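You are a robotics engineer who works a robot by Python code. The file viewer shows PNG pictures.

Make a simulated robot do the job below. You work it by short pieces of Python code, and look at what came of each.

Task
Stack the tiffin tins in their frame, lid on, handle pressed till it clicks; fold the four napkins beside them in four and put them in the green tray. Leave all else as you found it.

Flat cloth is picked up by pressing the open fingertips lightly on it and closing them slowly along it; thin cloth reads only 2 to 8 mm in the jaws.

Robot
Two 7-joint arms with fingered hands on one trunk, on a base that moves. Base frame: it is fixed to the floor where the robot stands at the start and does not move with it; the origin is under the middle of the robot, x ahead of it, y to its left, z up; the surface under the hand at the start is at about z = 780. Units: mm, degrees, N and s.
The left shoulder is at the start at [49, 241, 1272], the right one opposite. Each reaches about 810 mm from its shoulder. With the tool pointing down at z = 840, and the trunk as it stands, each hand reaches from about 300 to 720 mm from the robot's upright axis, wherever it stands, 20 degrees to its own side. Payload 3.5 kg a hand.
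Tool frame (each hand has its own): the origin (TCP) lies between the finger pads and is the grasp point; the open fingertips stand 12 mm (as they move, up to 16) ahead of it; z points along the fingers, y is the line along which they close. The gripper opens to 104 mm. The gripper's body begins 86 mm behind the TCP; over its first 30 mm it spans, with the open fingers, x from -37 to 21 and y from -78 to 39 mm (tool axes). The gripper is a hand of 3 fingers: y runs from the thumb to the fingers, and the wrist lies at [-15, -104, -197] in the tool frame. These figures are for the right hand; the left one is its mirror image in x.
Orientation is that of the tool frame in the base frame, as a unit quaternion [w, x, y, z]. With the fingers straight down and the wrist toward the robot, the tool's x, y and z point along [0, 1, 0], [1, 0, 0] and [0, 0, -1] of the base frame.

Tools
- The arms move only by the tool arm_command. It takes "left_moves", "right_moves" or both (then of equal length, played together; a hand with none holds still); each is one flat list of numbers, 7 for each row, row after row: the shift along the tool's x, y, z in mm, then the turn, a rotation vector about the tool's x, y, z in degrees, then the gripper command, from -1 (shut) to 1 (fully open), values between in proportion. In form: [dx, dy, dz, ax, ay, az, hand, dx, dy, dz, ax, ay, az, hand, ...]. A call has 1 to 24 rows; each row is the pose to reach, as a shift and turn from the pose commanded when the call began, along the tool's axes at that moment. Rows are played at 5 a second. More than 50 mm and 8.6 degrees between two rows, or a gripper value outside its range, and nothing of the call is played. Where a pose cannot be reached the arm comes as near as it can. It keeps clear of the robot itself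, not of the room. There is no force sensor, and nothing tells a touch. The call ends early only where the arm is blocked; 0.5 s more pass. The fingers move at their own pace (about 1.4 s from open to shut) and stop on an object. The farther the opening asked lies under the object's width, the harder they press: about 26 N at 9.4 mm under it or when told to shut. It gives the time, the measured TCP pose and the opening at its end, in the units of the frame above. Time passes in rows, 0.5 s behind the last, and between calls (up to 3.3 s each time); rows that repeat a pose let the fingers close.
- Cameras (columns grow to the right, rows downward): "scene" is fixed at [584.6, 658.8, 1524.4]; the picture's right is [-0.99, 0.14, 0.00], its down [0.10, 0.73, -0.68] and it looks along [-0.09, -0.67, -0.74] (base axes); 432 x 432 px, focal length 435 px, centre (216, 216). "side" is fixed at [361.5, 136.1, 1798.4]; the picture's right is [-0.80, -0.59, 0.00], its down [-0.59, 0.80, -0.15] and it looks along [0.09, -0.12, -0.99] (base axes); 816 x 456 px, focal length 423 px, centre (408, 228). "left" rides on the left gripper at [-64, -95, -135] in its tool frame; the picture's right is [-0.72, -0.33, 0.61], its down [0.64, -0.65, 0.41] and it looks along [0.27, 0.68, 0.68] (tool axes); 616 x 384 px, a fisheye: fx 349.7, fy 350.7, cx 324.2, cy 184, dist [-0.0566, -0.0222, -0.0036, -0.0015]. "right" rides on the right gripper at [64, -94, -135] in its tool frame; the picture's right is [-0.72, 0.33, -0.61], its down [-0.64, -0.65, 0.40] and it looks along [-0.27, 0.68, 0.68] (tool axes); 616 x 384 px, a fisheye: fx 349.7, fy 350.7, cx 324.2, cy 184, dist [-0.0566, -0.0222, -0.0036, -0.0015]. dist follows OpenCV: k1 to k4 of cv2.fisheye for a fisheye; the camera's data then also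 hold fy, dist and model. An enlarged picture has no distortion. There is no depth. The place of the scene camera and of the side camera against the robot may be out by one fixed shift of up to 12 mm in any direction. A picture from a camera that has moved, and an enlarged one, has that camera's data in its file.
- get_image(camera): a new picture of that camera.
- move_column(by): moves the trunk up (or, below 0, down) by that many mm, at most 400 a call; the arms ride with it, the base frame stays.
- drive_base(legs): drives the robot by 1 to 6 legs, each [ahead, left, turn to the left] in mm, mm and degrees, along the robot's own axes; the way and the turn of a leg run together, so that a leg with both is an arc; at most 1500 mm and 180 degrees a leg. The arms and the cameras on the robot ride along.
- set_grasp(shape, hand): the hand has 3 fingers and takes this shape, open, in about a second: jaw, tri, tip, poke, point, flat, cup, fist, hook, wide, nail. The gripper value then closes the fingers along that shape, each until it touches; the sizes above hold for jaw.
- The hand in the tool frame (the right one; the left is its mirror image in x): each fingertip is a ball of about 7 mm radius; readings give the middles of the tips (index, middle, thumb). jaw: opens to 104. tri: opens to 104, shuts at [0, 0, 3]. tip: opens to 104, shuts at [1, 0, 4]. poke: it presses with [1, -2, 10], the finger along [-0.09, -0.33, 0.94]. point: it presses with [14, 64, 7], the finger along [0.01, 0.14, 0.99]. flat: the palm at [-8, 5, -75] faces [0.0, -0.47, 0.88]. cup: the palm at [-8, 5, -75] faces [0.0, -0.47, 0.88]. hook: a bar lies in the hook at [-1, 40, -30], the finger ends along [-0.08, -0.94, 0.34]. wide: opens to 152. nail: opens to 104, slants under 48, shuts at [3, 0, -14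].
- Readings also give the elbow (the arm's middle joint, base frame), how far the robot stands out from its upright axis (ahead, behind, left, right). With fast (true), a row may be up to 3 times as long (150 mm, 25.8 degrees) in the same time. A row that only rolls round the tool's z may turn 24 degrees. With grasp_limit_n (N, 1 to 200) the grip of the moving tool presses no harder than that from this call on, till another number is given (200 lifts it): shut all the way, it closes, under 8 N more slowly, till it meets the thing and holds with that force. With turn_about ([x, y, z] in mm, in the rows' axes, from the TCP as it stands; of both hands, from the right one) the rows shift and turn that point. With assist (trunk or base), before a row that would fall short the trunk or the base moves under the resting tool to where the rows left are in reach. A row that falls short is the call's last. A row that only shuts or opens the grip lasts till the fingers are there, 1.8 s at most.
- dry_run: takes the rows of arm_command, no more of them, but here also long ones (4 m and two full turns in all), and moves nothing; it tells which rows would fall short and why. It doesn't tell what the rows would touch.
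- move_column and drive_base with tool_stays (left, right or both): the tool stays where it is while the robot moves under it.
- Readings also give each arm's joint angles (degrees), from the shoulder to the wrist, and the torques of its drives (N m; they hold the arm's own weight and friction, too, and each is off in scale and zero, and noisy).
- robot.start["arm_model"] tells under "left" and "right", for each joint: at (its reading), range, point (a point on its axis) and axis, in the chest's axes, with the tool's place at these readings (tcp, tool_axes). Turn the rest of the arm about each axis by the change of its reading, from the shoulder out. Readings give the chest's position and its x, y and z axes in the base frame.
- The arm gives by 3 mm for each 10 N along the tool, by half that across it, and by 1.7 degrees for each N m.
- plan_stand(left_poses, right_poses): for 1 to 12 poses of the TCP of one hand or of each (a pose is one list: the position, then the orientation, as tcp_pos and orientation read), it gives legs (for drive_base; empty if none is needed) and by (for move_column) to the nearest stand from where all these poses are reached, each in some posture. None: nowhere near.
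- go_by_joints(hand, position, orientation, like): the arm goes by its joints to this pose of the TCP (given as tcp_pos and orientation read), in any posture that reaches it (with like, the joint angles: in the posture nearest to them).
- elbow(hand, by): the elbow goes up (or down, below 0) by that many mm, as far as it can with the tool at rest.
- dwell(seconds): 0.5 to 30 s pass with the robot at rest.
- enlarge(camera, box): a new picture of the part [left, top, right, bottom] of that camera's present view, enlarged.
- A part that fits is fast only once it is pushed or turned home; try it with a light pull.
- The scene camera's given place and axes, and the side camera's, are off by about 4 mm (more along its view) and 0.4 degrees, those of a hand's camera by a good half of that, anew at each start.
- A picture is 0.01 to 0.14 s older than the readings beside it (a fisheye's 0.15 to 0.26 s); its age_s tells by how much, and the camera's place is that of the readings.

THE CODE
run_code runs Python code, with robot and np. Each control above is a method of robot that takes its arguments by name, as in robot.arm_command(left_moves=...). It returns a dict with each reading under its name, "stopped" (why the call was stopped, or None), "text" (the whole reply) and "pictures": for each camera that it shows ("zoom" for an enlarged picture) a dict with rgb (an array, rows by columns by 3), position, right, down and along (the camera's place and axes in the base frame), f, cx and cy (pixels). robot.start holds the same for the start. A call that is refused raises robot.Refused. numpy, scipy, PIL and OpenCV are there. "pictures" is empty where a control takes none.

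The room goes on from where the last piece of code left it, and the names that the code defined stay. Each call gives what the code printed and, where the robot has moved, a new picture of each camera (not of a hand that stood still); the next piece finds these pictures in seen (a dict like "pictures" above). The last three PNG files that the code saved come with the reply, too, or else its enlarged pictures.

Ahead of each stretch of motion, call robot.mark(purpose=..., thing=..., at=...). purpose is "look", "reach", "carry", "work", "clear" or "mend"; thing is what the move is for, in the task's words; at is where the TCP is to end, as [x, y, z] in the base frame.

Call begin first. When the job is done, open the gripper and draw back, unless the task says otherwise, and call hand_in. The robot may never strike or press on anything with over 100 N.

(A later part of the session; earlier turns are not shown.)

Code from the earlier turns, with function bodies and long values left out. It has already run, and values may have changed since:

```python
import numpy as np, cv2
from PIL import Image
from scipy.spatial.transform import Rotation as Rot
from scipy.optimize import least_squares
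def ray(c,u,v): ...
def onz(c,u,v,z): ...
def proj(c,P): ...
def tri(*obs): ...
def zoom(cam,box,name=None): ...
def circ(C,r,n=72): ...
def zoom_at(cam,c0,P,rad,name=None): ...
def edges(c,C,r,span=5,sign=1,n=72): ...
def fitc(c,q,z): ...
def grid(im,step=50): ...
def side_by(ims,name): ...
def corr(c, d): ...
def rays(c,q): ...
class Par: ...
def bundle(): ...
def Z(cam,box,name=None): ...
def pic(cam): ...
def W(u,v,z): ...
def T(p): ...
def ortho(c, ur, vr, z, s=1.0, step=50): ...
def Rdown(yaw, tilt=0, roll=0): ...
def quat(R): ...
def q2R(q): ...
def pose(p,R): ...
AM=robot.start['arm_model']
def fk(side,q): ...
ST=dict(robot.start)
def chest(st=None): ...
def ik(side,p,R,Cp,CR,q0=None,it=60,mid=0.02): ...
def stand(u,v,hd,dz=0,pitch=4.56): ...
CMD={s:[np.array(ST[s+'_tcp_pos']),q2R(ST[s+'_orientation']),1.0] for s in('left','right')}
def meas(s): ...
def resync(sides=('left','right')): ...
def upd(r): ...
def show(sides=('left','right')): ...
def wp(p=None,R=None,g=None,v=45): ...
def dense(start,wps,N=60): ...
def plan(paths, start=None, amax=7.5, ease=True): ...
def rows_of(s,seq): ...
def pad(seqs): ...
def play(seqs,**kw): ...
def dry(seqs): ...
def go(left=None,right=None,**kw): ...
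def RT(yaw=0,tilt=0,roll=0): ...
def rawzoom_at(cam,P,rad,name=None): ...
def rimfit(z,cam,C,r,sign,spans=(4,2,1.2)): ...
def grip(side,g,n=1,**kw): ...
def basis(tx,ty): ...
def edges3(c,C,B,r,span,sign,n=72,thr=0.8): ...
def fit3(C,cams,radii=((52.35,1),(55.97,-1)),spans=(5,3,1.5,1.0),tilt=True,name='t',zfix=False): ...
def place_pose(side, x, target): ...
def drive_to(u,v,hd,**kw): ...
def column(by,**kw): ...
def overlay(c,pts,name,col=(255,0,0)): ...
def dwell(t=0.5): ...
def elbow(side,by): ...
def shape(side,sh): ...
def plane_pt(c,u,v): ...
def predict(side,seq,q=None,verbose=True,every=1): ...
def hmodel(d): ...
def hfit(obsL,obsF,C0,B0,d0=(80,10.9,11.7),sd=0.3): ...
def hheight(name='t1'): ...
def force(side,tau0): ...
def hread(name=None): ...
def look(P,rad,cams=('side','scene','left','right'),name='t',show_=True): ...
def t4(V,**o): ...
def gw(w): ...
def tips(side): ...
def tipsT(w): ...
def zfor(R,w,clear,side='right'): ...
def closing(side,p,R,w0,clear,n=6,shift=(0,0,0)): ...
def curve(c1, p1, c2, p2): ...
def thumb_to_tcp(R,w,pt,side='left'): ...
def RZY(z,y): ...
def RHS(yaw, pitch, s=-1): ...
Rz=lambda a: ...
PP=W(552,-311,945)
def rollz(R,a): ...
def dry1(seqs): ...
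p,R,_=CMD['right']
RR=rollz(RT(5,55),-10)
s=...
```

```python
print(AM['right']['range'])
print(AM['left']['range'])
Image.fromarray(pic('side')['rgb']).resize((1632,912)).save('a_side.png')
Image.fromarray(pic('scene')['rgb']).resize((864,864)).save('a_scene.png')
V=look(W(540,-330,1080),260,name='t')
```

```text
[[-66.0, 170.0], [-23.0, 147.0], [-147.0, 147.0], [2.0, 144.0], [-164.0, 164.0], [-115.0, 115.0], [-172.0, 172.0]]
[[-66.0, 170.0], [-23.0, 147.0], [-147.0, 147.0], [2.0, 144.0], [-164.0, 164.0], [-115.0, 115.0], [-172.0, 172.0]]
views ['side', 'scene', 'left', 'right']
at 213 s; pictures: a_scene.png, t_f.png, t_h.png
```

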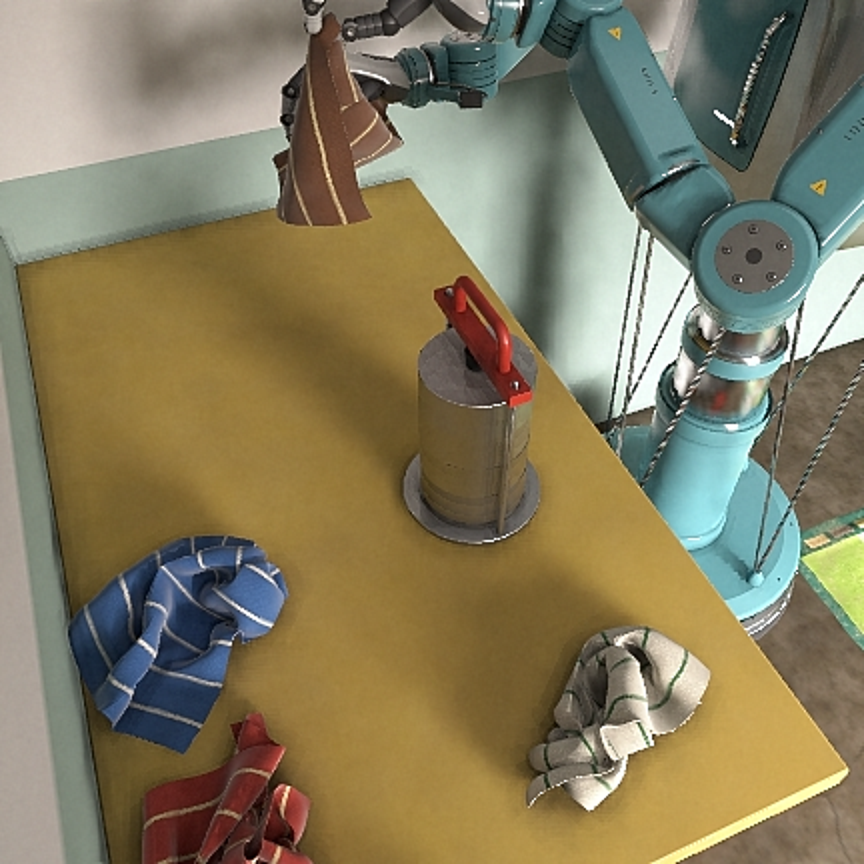

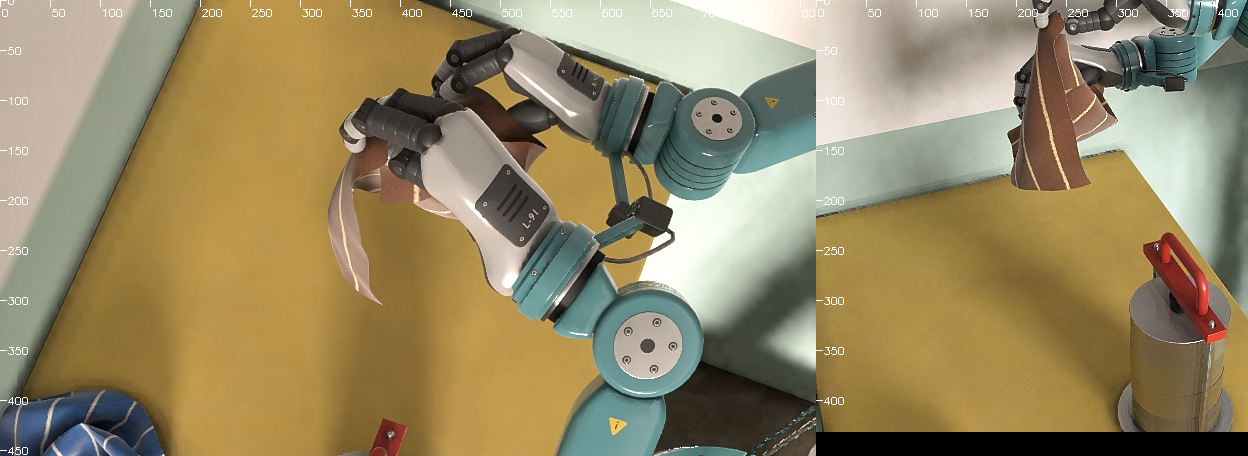

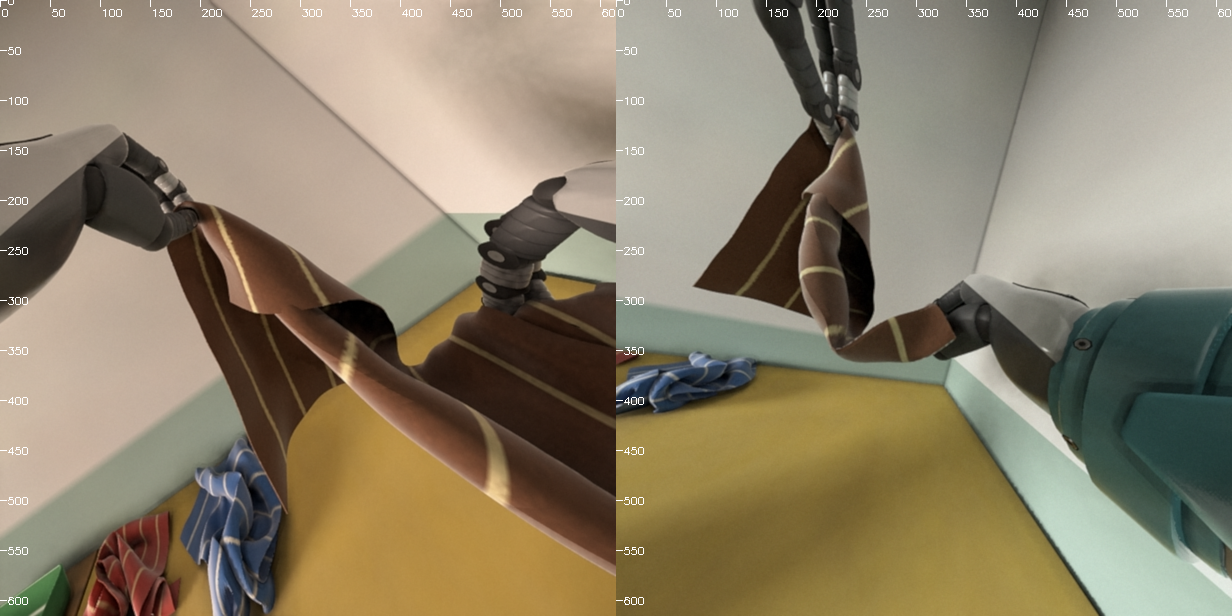

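```python
robot.mark(purpose='mend',thing='right elbow off the wall',at=[float(x) for x in CMD['right'][0]])
elbow('right',-90);resync(['right']);show()
Rr=rollz(RT(5,55),-10)
S=plan({'right':[wp(W(530,-430,1150),Rr)],'left':[wp(W(540,-255,1160))]})
o=predict('right',S['right'],every=2)
dry1(S)
```

```text
left uvz [ 538.8 -264.3 1206.3] err [ 0.2 -1.   0.4] rot [ 0.  -0.   0.1] w 9.0 q [ 48.  23. -56. 121. -30. -72.  62.] elb [ 289.   54. 1097.]
right uvz [ 536.7 -399.9 1034. ] err [0. 0. 0.] rot [0. 0. 0.] w 2.0 q [ 16.   5. -25. 100. -31. -24.  65.] elb [  54. -505. 1000.]
t 214.6 base [ -27.6 -231.3] 4.3 chest [  -2.6 -232.4 1291.6] stopped None
r 0 [ 536. -403. 1048.] e 0.0 mg 32 elb [  59. -524. 1005.] wr [ 317. -439. 1074.] frame 292 [ 18.   9. -28. 102. -29. -26.  62.]
r 2 [ 533. -415. 1093.] e 0.0 mg 35 elb [  81. -583. 1030.] wr [ 315. -458. 1120.] frame 312 [ 26.  20. -34. 109. -20. -33.  54.]
r 4 [ 531. -427. 1139.] e 0.0 mg 30 elb [ 104. -634. 1071.] wr [ 315. -477. 1169.] frame 338 [ 35.  30. -40. 114. -11. -38.  45.]
r 5 [ 530. -430. 1150.] e 0.0 mg 29 elb [ 109. -645. 1083.] wr [ 315. -482. 1181.] frame 345 [ 38.  32. -42. 115.  -8. -39.  43.]
6 every row is in reach
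at 216 s; pictures: scene, side
```

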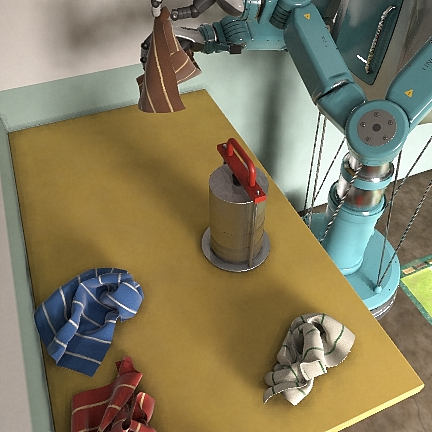

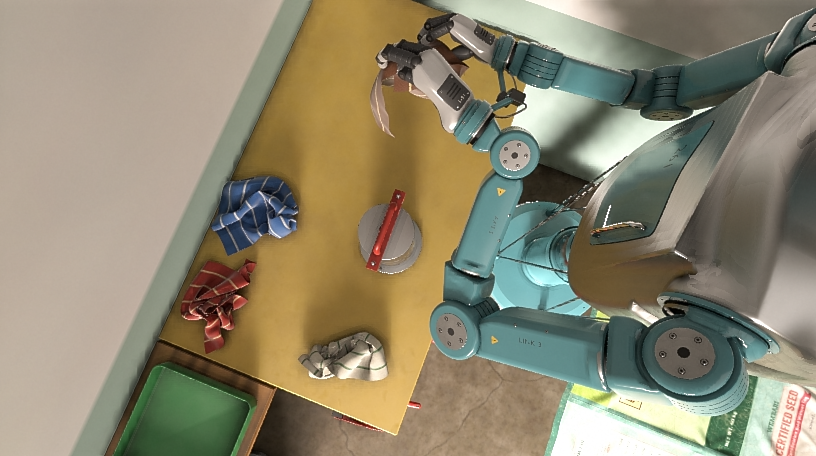

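```python
r=robot.dry_run(**{s+'_moves':rows_of(s,v) for s,v in S.items()})
print({k:v for k,v in r.items() if k!='pictures'})
print(list(ST.keys()))
def ik_sw(side,p,R,ev,q0,Cp=None,CR=None):
    # IK with elbow v wish
    if Cp is None: Cp,CR=chest()
    m=AM[side];rg=np.array(m['range']);pl=CR.T@(np.array(p)-Cp);Rl=CR.T@R
    def f(q):
        pp,RR,pts,ax=fk(side,q);e=T(CR@pts[3]+Cp)
        return np.r_[pp-pl,200*Rot.from_matrix(RR@Rl.T).as_rotvec(),0.05*(e[1]-ev)]
    s=least_squares(f,np.clip(q0,rg[:,0]+.01,rg[:,1]-.01),bounds=(rg[:,0],rg[:,1]),max_nfev=80)
    q=s.x;pts=(CR@fk(side,q)[2].T).T+Cp
    return q,np.linalg.norm(s.fun[:6]),np.min(np.minimum(q-rg[:,0],rg[:,1]-q)),pts
for ev in(-420,-460,-500,-550,-600):
    q,e,mg,pts=ik_sw('right',W(530,-430,1150),Rr,ev,np.array(ST['right_joint angles']))
    print(ev,q.round(),round(e,1),round(mg),T(pts[3]).round())
```

```text
{'stopped': None, 'text': 'every row is in reach\nleft fingertips at the last pose, as now bent (base frame): [[596.0, -112.0, 1166.0], [596.0, -95.0, 1166.0], [587.0, -107.0, 1155.0]]\nright fingertips at the last pose, as now bent (base frame): [[626.0, -268.0, 1151.0], [633.0, -283.0, 1153.0], [623.0, -279.0, 1145.0]]', 'every row is in reach': '', 'left fingertips at the last pose, as now bent (base frame)': [[596.0, -112.0, 1166.0], [596.0, -95.0, 1166.0], [587.0, -107.0, 1155.0]], 'right fingertips at the last pose, as now bent (base frame)': [[626.0, -268.0, 1151.0], [633.0, -283.0, 1153.0], [623.0, -279.0, 1145.0]]}
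['stopped', 'text', 'time', 'left_tcp_pos', 'left_orientation', 'left_width', 'left_shape', 'left_fingertips', 'left_joint angles', 'left_joint torques', 'left_elbow', 'right_tcp_pos', 'right_orientation', 'right_width', 'right_shape', 'right_fingertips', 'right_joint angles', 'right_joint torques', 'right_elbow', 'trunk travel left (down, up)', 'robot x, y, heading', 'stands out', 'chest position', 'chest axes', 'pictures', 'arm_model', "left joints allow a turn about the tool's z of", "right joints allow a turn about the tool's z of", 'right hand out of reach, approached as far as the arm can', 'stopped in row 10 (right hand)']
-420 [ 21. -14.  -1. 115.  23. -47. -38.] 0.0 9 [  95. -420. 1019.]
-460 [ 21.  -6.  -7. 115.  20. -44. -26.] 0.0 17 [  92. -460. 1013.]
-500 [ 23.   2. -12. 115.  16. -41. -14.] 0.0 25 [  91. -500. 1013.]
-550 [ 25.  12. -20. 115.   9. -39.   3.] 0.0 29 [  93. -550. 1024.]
-600 [ 30.  22. -30. 115.   1. -38.  22.] 0.0 29 [  99. -600. 1047.]
at 216 s; pictures: scene, side
```

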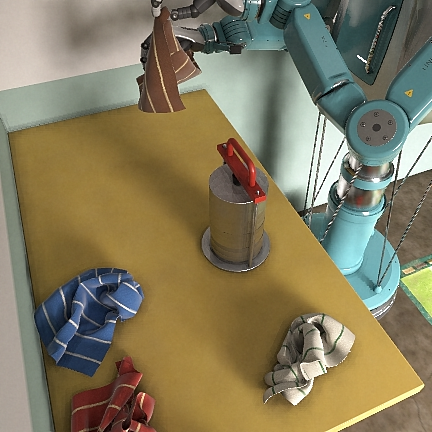

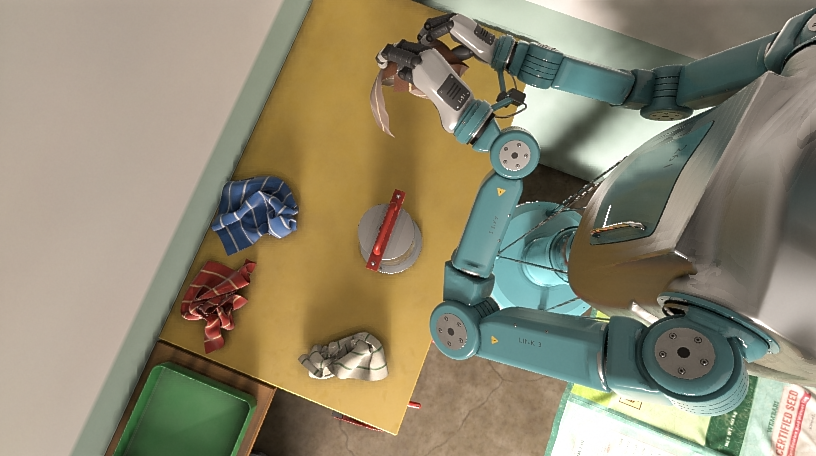

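```python
def quat(R):
    x,y,z,w=Rot.from_matrix(R).as_quat();return [float(w),float(x),float(y),float(z)]
def jpath(side,q1,n=6,verbose=True):
    q0=np.array(ST[side+'_joint angles']);Cp,CR=chest();out=[]
    for t in np.linspace(0,1,n):
        pp,RR,pts,ax=fk(side,q0+(q1-q0)*t);pts=(CR@pts.T).T+Cp;out.append((T(CR@pp+Cp),T(pts[3]),T(pts[5])))
        if verbose: print(round(t,2),'tcp',out[-1][0].round(),'elb',out[-1][1].round(),'wr',out[-1][2].round())
    return out
def gbj(side,p,R,q):
    r=upd(robot.go_by_joints(hand=side,position=[float(x) for x in p],orientation=quat(R),like=[float(x) for x in q]))
    g=CMD[side][2]
    if r['stopped']: print(r['text'][:400]);resync([side])
    else: CMD[side]=[np.array(p,float),R,g]
    return r
pr=W(530,-470,1150)
q,e,mg,pts=ik_sw('right',pr,Rr,-490,np.array(ST['right_joint angles']));print(q.round(),e,mg)
jpath('right',q)
robot.mark(purpose='work',thing='brown napkin: spread it',at=[float(x) for x in pr])
gbj('right',pr,Rr,q);dwell(1);show()
V=look(W(535,-365,1080),260,name='t')
```

```text
[ 22.  -1.  -2. 114.  28. -45. -28.] 1.8643252401933622e-13 22.17198454125383
0.0 tcp [ 536. -400. 1034.] elb [  53. -505. 1000.] wr [ 317. -433. 1060.]
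0.2 tcp [ 543. -426. 1053.] elb [  61. -502. 1002.] wr [ 323. -450. 1087.]
0.4 tcp [ 545. -444. 1072.] elb [  70. -499. 1005.] wr [ 326. -468. 1113.]
0.6 tcp [ 543. -457. 1094.] elb [  78. -496. 1007.] wr [ 325. -486. 1137.]
0.8 tcp [ 538. -465. 1120.] elb [  85. -493. 1010.] wr [ 321. -504. 1160.]
1.0 tcp [ 530. -470. 1150.] elb [  93. -490. 1013.] wr [ 315. -522. 1181.]
left uvz [ 539.  -264.6 1205.9] err [ 0.4 -1.2  0. ] rot [ 0.1 -0.1  0. ] w 9.0 q [ 48.  23. -56. 121. -30. -72.  62.] elb [ 289.   54. 1097.]
right uvz [ 529.6 -470.1 1149.6] err [-0.4 -0.1 -0.4] rot [ 0.2 -0.1 -0.1] w 2.0 q [ 24.  12. -12. 114.  22. -38.  -9.] elb [  86. -554. 1021.]
t 219.5 base [ -27.6 -231.3] 4.3 chest [  -2.5 -232.6 1291.2] stopped None
views ['side', 'scene', 'left', 'right']
at 220 s; pictures: scene, right, side, t_f.png, t_h.png
```

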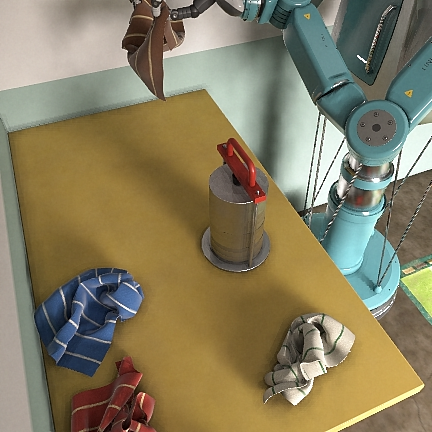

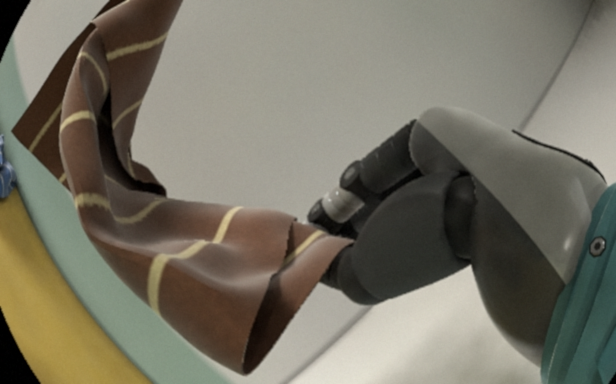

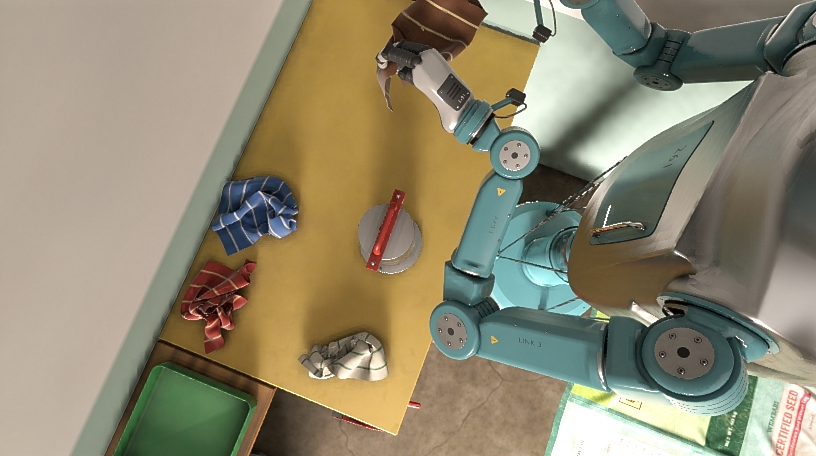

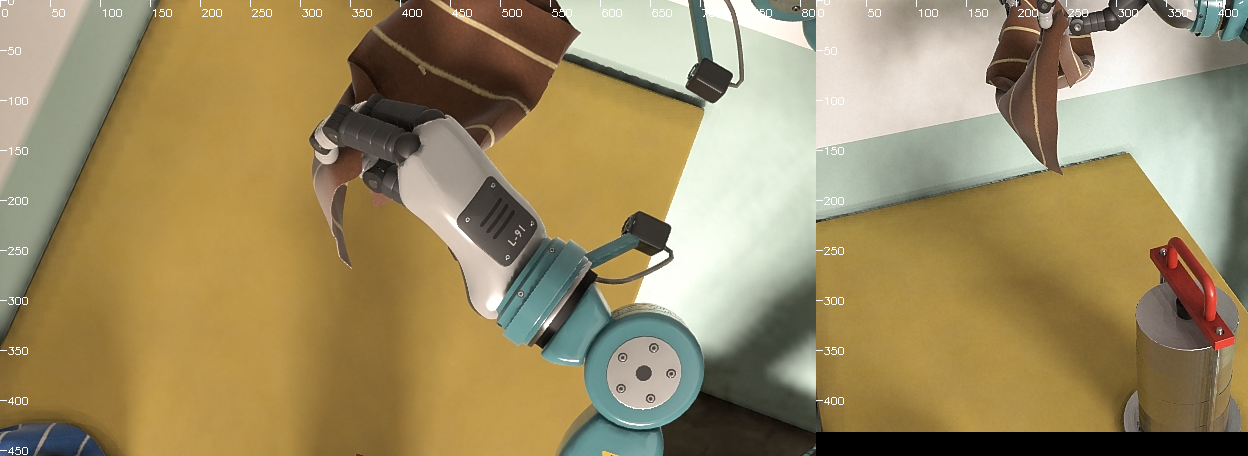

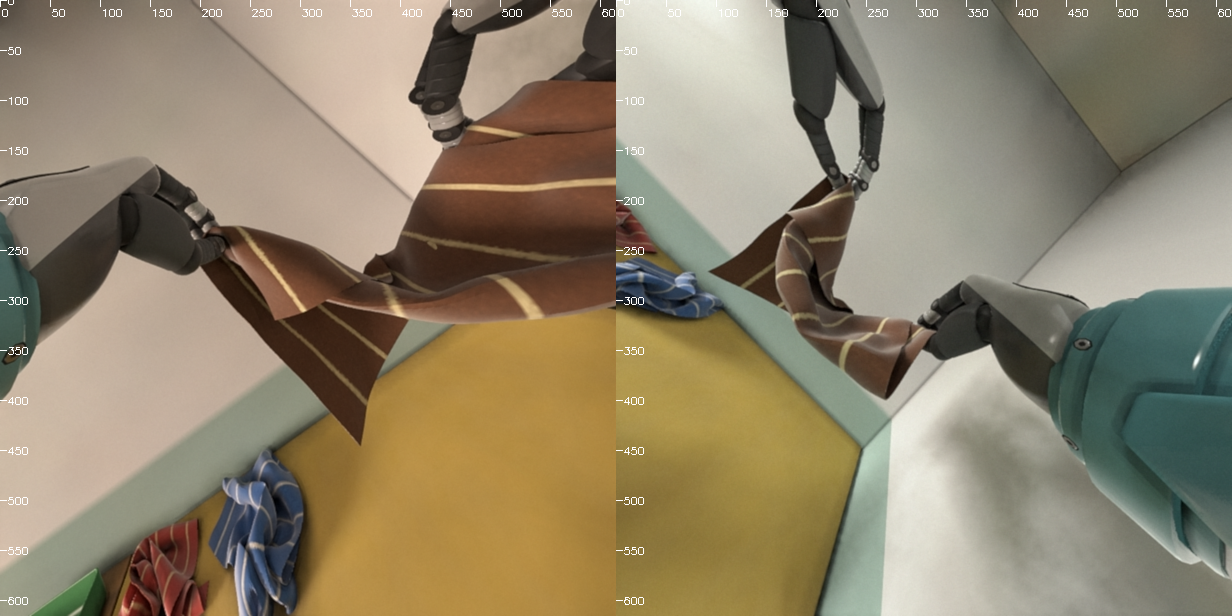

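```python
V=look(W(490,-440,1125),90,cams=('left','right','side','scene'),name='t')
V2=look(W(540,-340,1110),100,cams=('left','right'),name='u')
```

```text
views ['left', 'right', 'side', 'scene']
views ['left', 'right']
at 220 s; pictures: t_f.png, t_h.png, u_h.png
```

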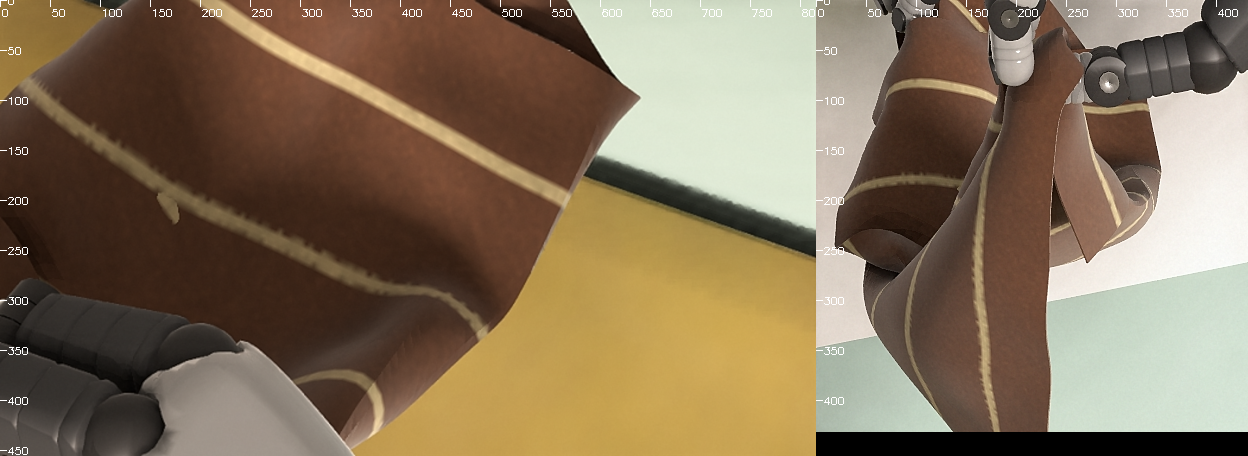

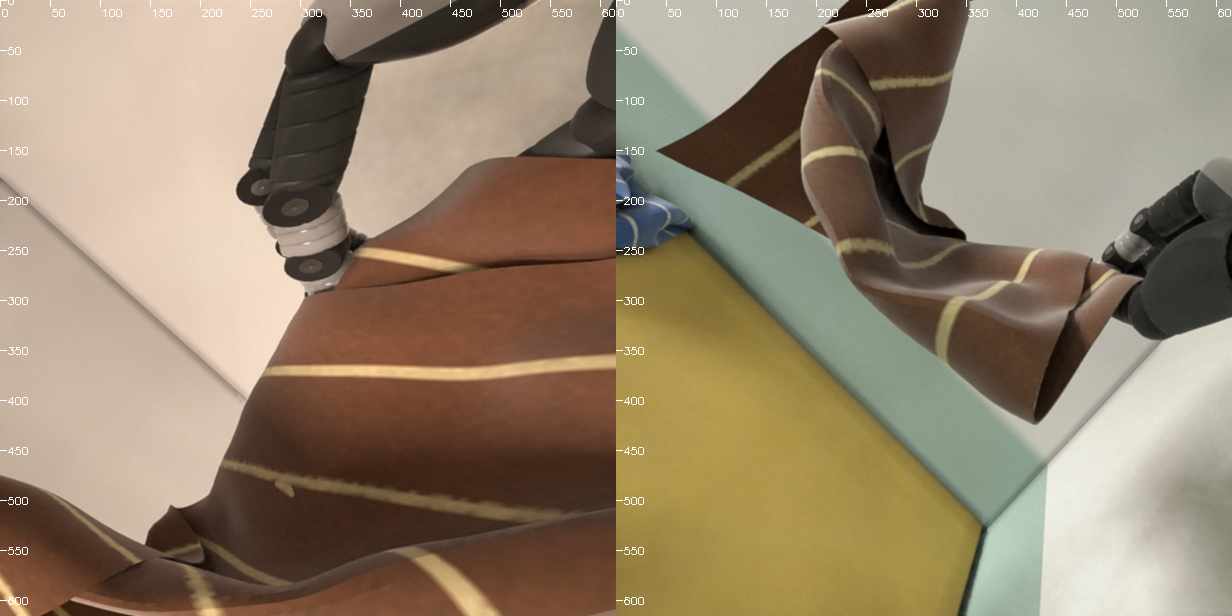

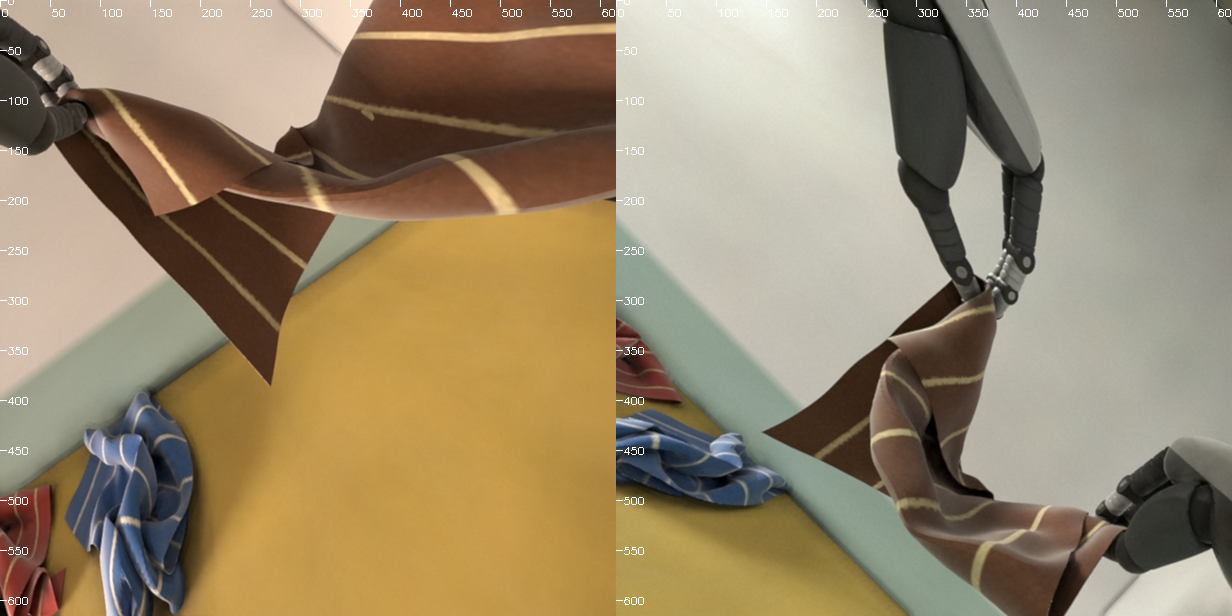

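```python
print(t4(V,left=(305,295),right=(474,258)))
print(t4(V,side=(640,97),right=(419,422)))
print(t4(V2,left=(155,215),right=(272,341)))
print(t4(V2,left=(270,385),right=(147,432)))
print(t4(V2,left=(290,127),right=(378,497)))
print(tips('right'),tips('left'))
V3=look(W(510,-455,1150),45,cams=('left','right'),name='t')
V4=look(W(540,-320,1120),55,cams=('left','right'),name='u')
```

```text
(array([ 530.8, -451.5, 1154.8]), array([0.7, 0.7]))
(array([ 436.4, -464.7, 1109.1]), array([0.7, 0.7]))
(array([ 525.7, -270.4, 1132.7]), array([0.3, 0.3]))
(array([ 542.2, -264.1, 1032.1]), array([0.1, 0.1]))
(array([ 587.6, -383.8, 1102.8]), array([0.5, 0.5]))
[[ 533.  -461.4 1151.2]
 [ 536.2 -478.7 1153.1]
 [ 528.  -470.9 1145.3]] [[ 543.7 -271.5 1212.2]
 [ 548.6 -256.3 1211.8]
 [ 537.5 -264.5 1200.8]]
views ['left', 'right']
views ['left', 'right']
at 220 s; pictures: t_h.png, u_h.png
```

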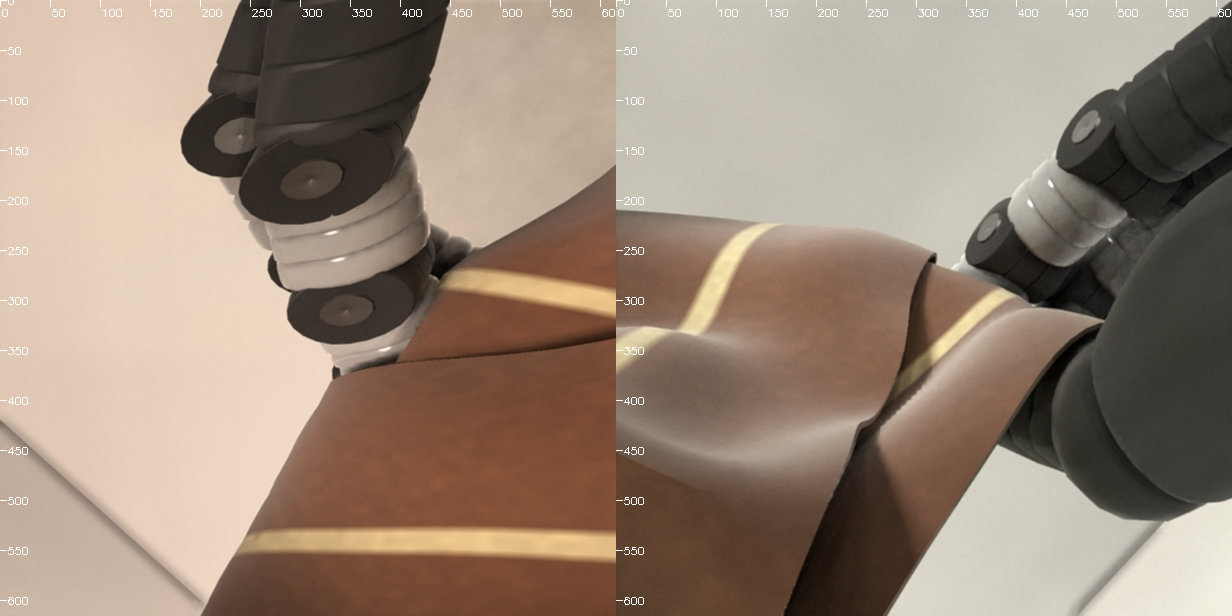

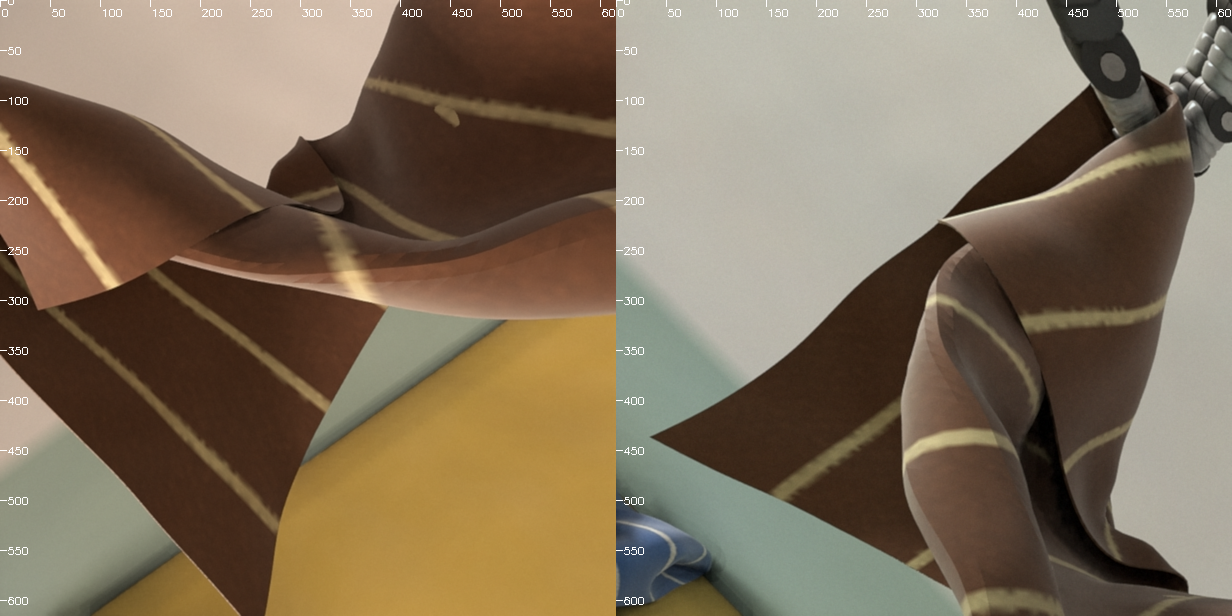

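```python
for yaw,pit in((-55,-17),(-45,-20),(-35,-25),(-55,-30),(-70,-20)):
    Rl=RHS(yaw,pit,1);pl=W(500,-270,1000)
    S=plan({'left':[wp(W(520,-230,1190),None,0.3),wp(pl,Rl,0.3)]})
    print(yaw,pit);o=predict('left',S['left'],every=50);dry1(S)
```

```text
-55 -17
l 0 [ 536. -258. 1204.] e 0.0 mg 22 elb [ 286.   61. 1095.] wr [ 323. -189. 1214.] frame 174 [ 48.  24. -55. 122. -31. -72.  62.]
l 15 [ 500. -270. 1000.] e 0.0 mg 35 elb [ 141.   52. 1002.] wr [ 304. -172. 1043.] frame 124 [ 13.  16. -41. 109. -38. -48. 136.]
16 every row is in reach
-45 -20
l 0 [ 536. -258. 1204.] e 0.0 mg 22 elb [ 286.   61. 1095.] wr [ 323. -189. 1214.] frame 174 [ 48.  24. -55. 122. -31. -72.  62.]
l 15 [ 500. -270. 1000.] e 0.0 mg 33 elb [140.  20. 998.] wr [ 291. -209. 1053.] frame 137 [ 14.  10. -44. 107. -45. -61. 137.]
16 every row is in reach
-35 -25
l 0 [ 536. -258. 1204.] e 0.0 mg 22 elb [ 286.   61. 1095.] wr [ 323. -189. 1214.] frame 174 [ 48.  24. -55. 122. -31. -72.  62.]
l 15 [ 500. -270. 1000.] e 0.0 mg 26 elb [143. -21. 999.] wr [ 288. -249. 1070.] frame 147 [ 16.   3. -45. 104. -50. -74. 135.]
16 every row is in reach
-55 -30
l 0 [ 536. -258. 1204.] e 0.0 mg 22 elb [ 286.   61. 1095.] wr [ 323. -189. 1214.] frame 174 [ 48.  24. -55. 122. -31. -72.  62.]
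l 15 [ 500. -270. 1000.] e 0.0 mg 32 elb [ 161.   38. 1006.] wr [ 312. -184. 1086.] frame 128 [ 17.  14. -41. 112. -25. -62. 117.]
16 every row is in reach
-70 -20
l 0 [ 536. -258. 1204.] e 0.0 mg 22 elb [ 286.   61. 1095.] wr [ 323. -189. 1214.] frame 174 [ 48.  24. -55. 122. -31. -72.  62.]
l 15 [ 500. -270. 1000.] e 0.0 mg 35 elb [ 169.   95. 1023.] wr [ 337. -127. 1053.] frame 99 [ 18.  26. -40. 109. -13. -37. 121.]
16 every row is in reach
at 220 s; pictures: scene, side
```

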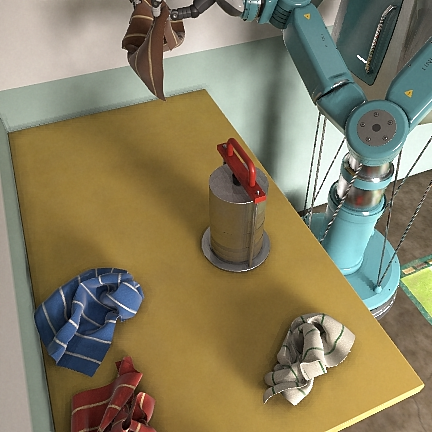

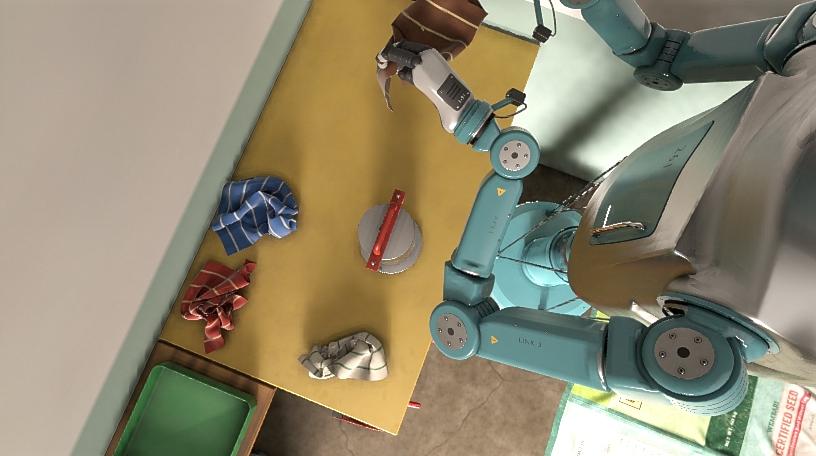

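```python
Rl=RHS(-48,-20,1);pl=W(470,-255,1010)
robot.mark(purpose='reach',thing='brown napkin: second corner',at=[float(x) for x in pl])
S0={'left':[(CMD['left'][0],CMD['left'][1],0.3)]*1}
play(S0)
S=plan({'left':[wp(W(505,-235,1190),None,0.3),wp(pl,Rl,0.3)],'right':[wp(W(532,-465,1150)),wp(W(545,-425,1160))]})
o=predict('right',S['right'],every=50)
if min(T(x[3][3])[1] for x in o)>-580 and dry1(S):
    play(S);dwell(2.5);show()
V=look(W(540,-420,1000),230,name='t')
```

```text
r 0 [ 531. -468. 1150.] e 0.0 mg 30 elb [  88. -552. 1021.] wr [ 316. -520. 1181.] frame 379 [ 24.  12. -13. 114.  21. -39.  -9.]
r 12 [ 545. -425. 1160.] e 0.0 mg 27 elb [ 109. -513. 1023.] wr [ 330. -477. 1191.] frame 347 [ 27.   4. -15. 112.  13. -41.  -8.]
13 every row is in reach
left uvz [ 470.7 -256.1 1010.1] err [ 0.7 -1.1  0.1] rot [0.1 0.  0.3] w 69.2 q [ 10.  14. -44. 116. -43. -62. 134.] elb [123.  45. 996.]
right uvz [ 544.7 -425.1 1159.5] err [-0.3 -0.1 -0.5] rot [ 0.2 -0.1 -0.1] w 2.0 q [ 30.  12. -22. 112.   8. -39.   6.] elb [ 111. -554. 1033.]
t 228.1 base [ -27.6 -231.3] 4.3 chest [  -2.4 -232.6 1290.9] stopped None
views ['side', 'scene', 'left', 'right']
at 233 s; pictures: scene, right, left, side, t_f.png, t_h.png
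```

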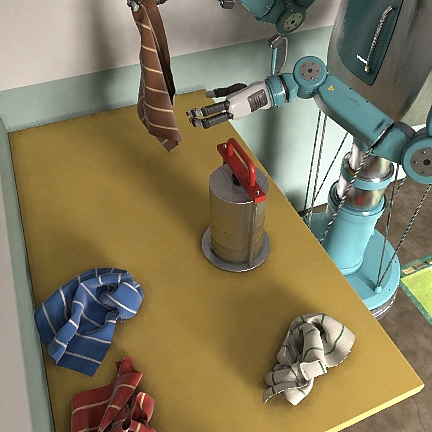

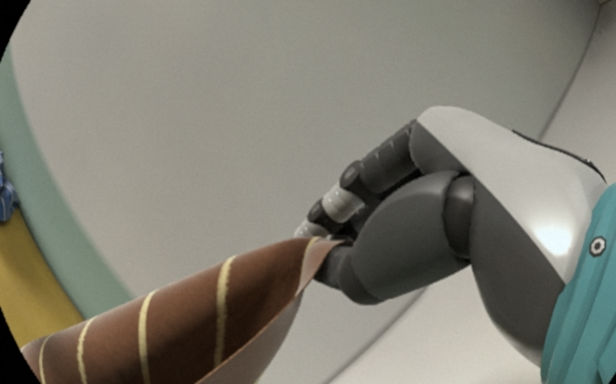

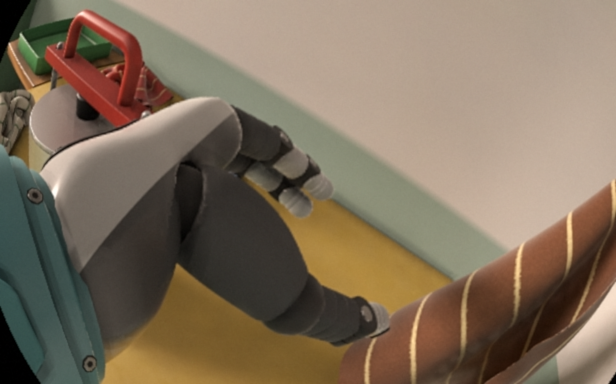

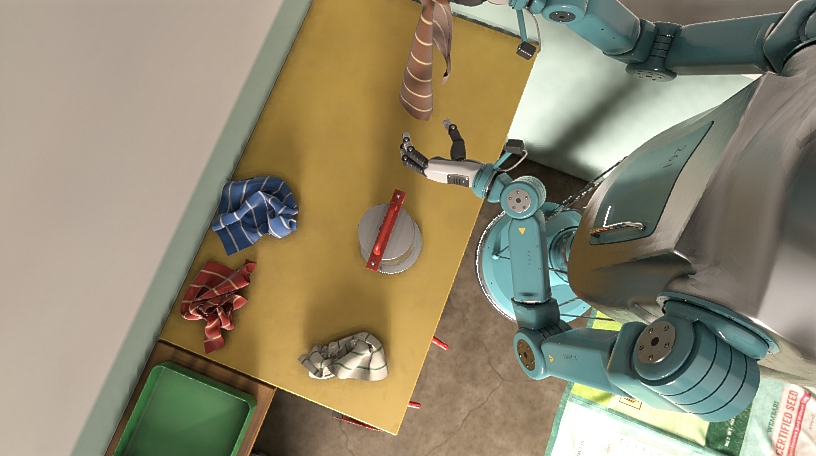

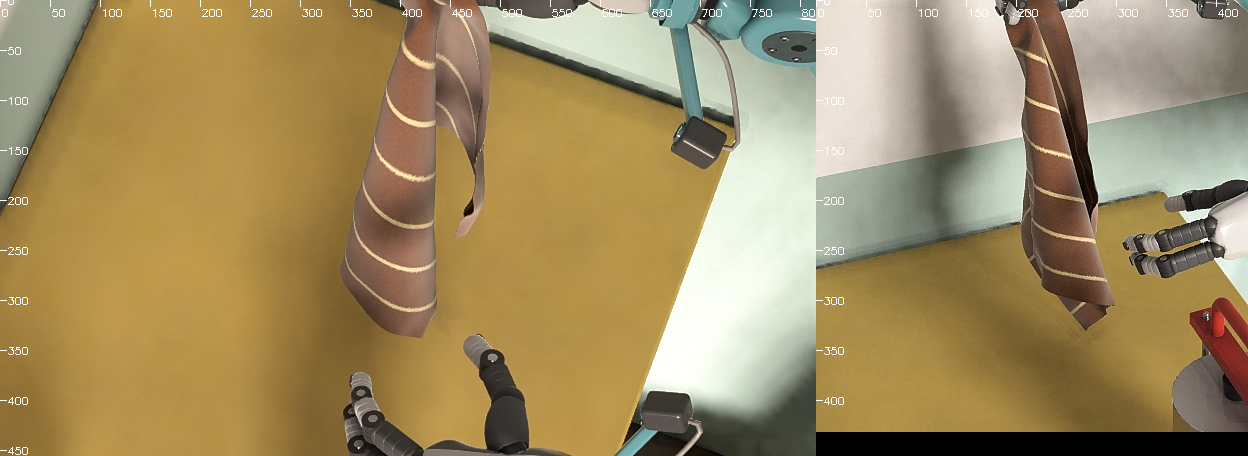

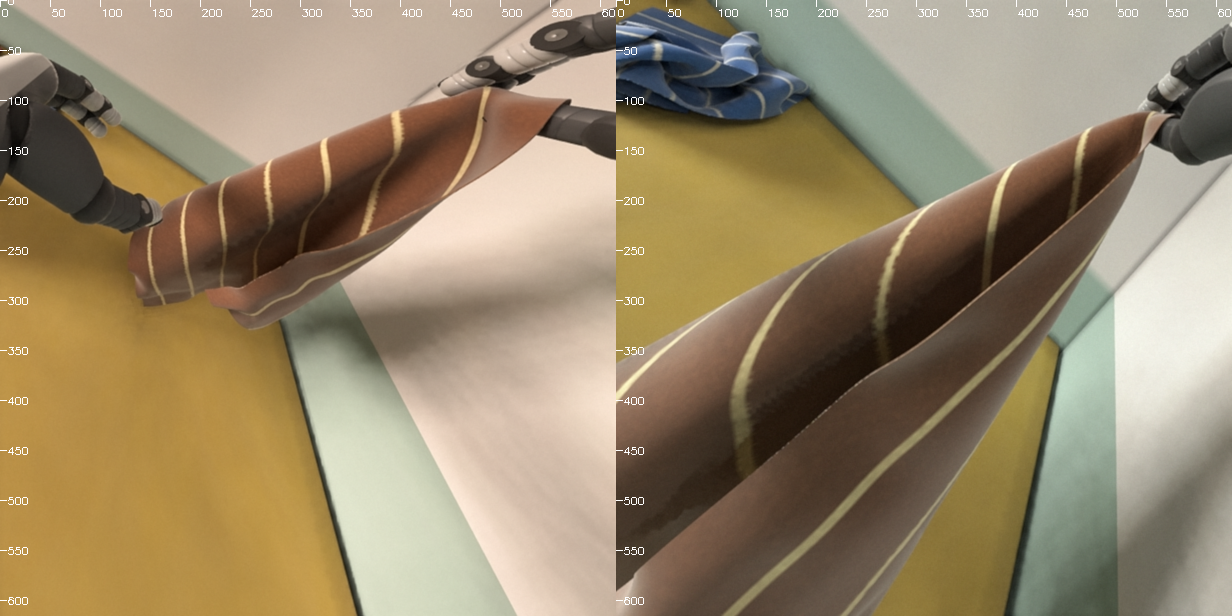

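```python
pB,e=t4(V,side=(455,238),left=(208,289));print(pB,e)
V=look(W(*pB)+[0,0,25],75,cams=('side','scene','left','right'),name='t')
```

```text
[ 490.9 -399.8  925.3] [0.7 0.7]
views ['side', 'scene', 'left', 'right']
at 234 s; pictures: t_f.png, t_h.png
```

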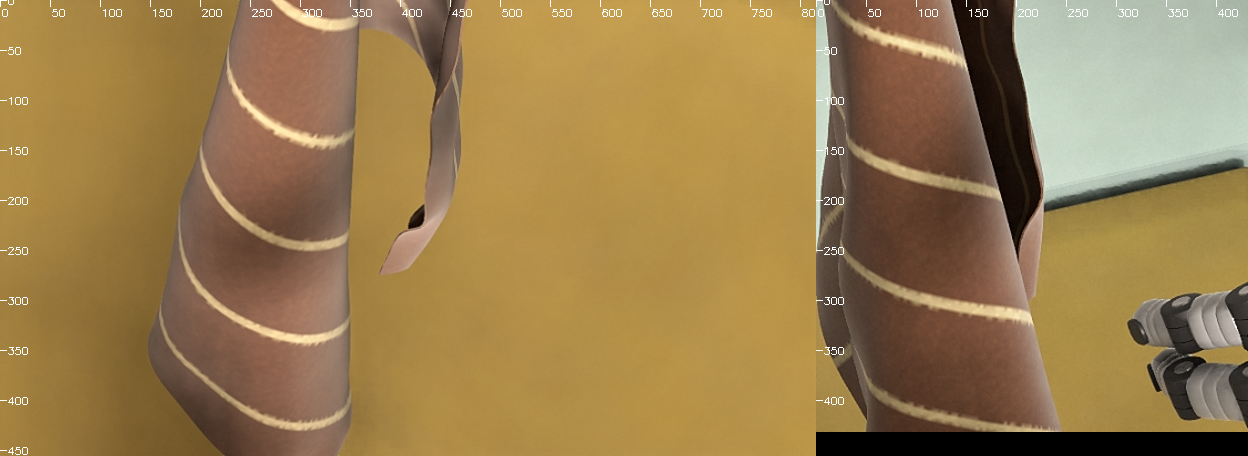

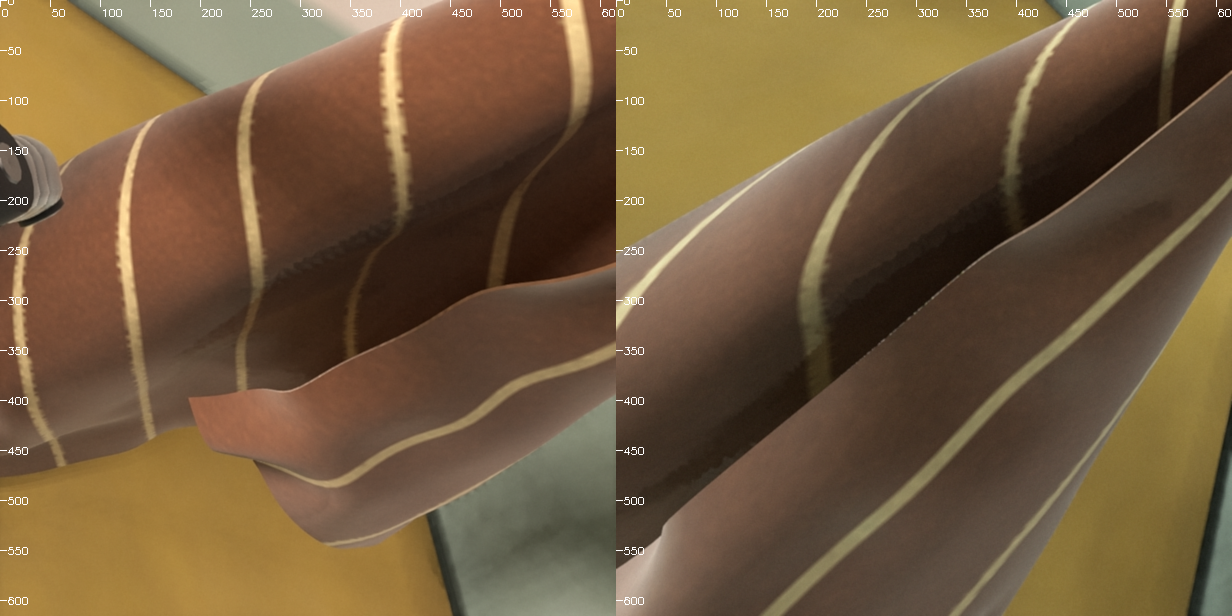

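```python
print('B',t4(V,side=(380,274),left=(190,398)))
print('kink',t4(V,side=(425,226),left=(295,391),right=(48,525)))
print('BA1',t4(V,side=(408,268),left=(212,450)))
import inspect;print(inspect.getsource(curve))
for r_ in curve(V['left'],[(230,393),(262,389),(295,391),(360,357),(430,322),(490,288),(600,266)],V['side'],[(380,274),(398,233),(425,226),(427,180),(431,120),(440,60),(448,0)]): print(r_)
print('stripe')
for r_ in curve(V['left'],[(253,460),(325,484),(400,442),(520,385)],V['right'],[(150,616),(300,480),(470,318),(616,188)]): print(r_)
print('cone')
for r_ in curve(V['left'],[(18,330),(125,250),(135,330),(245,180),(255,270),(392,120)],V['side'],[(160,300),(185,345),(230,390),(290,425),(330,422),(350,400)]): print(r_)
for r_ in curve(V['left'],[(135,150),(125,250),(135,330)],V['side'],[(180,230),(190,270),(230,310),(290,338),(330,335),(350,318)]): print(r_)
```

```text
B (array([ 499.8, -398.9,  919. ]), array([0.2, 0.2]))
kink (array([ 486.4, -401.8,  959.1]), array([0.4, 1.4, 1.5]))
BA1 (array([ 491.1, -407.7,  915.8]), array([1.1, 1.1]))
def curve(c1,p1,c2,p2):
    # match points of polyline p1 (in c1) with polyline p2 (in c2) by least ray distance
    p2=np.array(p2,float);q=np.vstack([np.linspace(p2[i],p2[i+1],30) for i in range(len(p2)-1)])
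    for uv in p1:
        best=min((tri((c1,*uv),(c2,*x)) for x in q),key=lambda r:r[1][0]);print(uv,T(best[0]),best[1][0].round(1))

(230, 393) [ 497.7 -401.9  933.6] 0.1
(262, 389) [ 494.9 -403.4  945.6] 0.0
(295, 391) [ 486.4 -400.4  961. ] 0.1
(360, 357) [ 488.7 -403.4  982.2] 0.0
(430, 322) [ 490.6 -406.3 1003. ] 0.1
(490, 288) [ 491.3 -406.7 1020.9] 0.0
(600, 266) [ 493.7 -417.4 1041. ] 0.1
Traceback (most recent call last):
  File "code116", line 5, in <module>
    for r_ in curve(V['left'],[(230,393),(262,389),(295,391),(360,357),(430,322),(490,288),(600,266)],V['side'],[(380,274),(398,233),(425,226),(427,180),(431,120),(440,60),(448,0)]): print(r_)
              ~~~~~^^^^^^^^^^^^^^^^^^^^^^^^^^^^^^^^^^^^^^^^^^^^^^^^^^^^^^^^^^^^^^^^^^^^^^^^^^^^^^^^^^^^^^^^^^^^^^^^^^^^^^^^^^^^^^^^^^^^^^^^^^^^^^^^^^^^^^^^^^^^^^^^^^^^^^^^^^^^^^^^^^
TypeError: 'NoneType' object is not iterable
at 234 s; pictures: none, as the robot has not moved
```

```python
print('stripe')
curve(V['left'],[(325,484),(400,442),(520,385)],V['right'],[(100,660),(150,616),(300,480),(470,318),(616,188)])
print('stripe2')
curve(V['left'],[(330,545),(400,523),(470,490)],V['right'],[(270,690),(335,616),(420,515),(500,420)])
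print('stripe end');curve(V['left'],[(253,460)],V['side'],[(408,268),(430,240),(450,210),(460,170)])
print('cone')
curve(V['left'],[(25,250),(18,330),(30,400)],V['side'],[(160,300),(185,345),(230,390),(290,425),(330,422),(350,400)])
curve(V['left'],[(150,120),(135,150),(125,250),(135,330)],V['side'],[(180,230),(190,270),(230,310),(290,338),(330,335),(350,318)])
curve(V['left'],[(262,75),(245,150),(250,230)],V['side'],[(202,150),(215,190),(250,228),(300,246),(348,235)])
curve(V['left'],[(400,25),(390,100),(400,180)],V['side'],[(228,60),(240,95),(280,130),(320,143),(352,132)])
```

```text
stripe
(325, 484) [ 490.3 -432.5  935.9] 2.0
(400, 442) [ 491.5 -434.3  962.7] 0.1
(520, 385) [ 495.8 -439.   998.9] 0.0
stripe2
(330, 545) [ 524.6 -489.5  880.7] 7.9
(400, 523) [ 505.4 -474.1  923.5] 1.8
(470, 490) [ 502.  -470.5  953. ] 0.0
stripe end
(253, 460) [ 486.4 -413.4  928.3] 0.1
cone
(25, 250) [ 509.5 -332.5  920.9] 0.5
(18, 330) [ 506.1 -349.6  890. ] 0.0
(30, 400) [ 602.1 -443.3  723.6] 0.0
(150, 120) [ 535.8 -341.1  975.1] 0.1
(135, 150) [ 538.5 -347.3  959.6] 0.9
(125, 250) [ 571.1 -391.4  888. ] 0.0
(135, 330) [ 505.1 -373.5  924.2] 0.0
(262, 75) [ 537.3 -355.1 1011.4] 0.0
(245, 150) [ 523.9 -361.9  993.7] 0.0
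(250, 230) [ 513.4 -375.3  977.7] 0.0
(400, 25) [ 546.2 -376.  1046. ] 0.2
(390, 100) [ 523.8 -376.6 1033.8] 0.0
(400, 180) [ 515.  -390.1 1019.4] 0.1
at 234 s; pictures: none, as the robot has not moved
```

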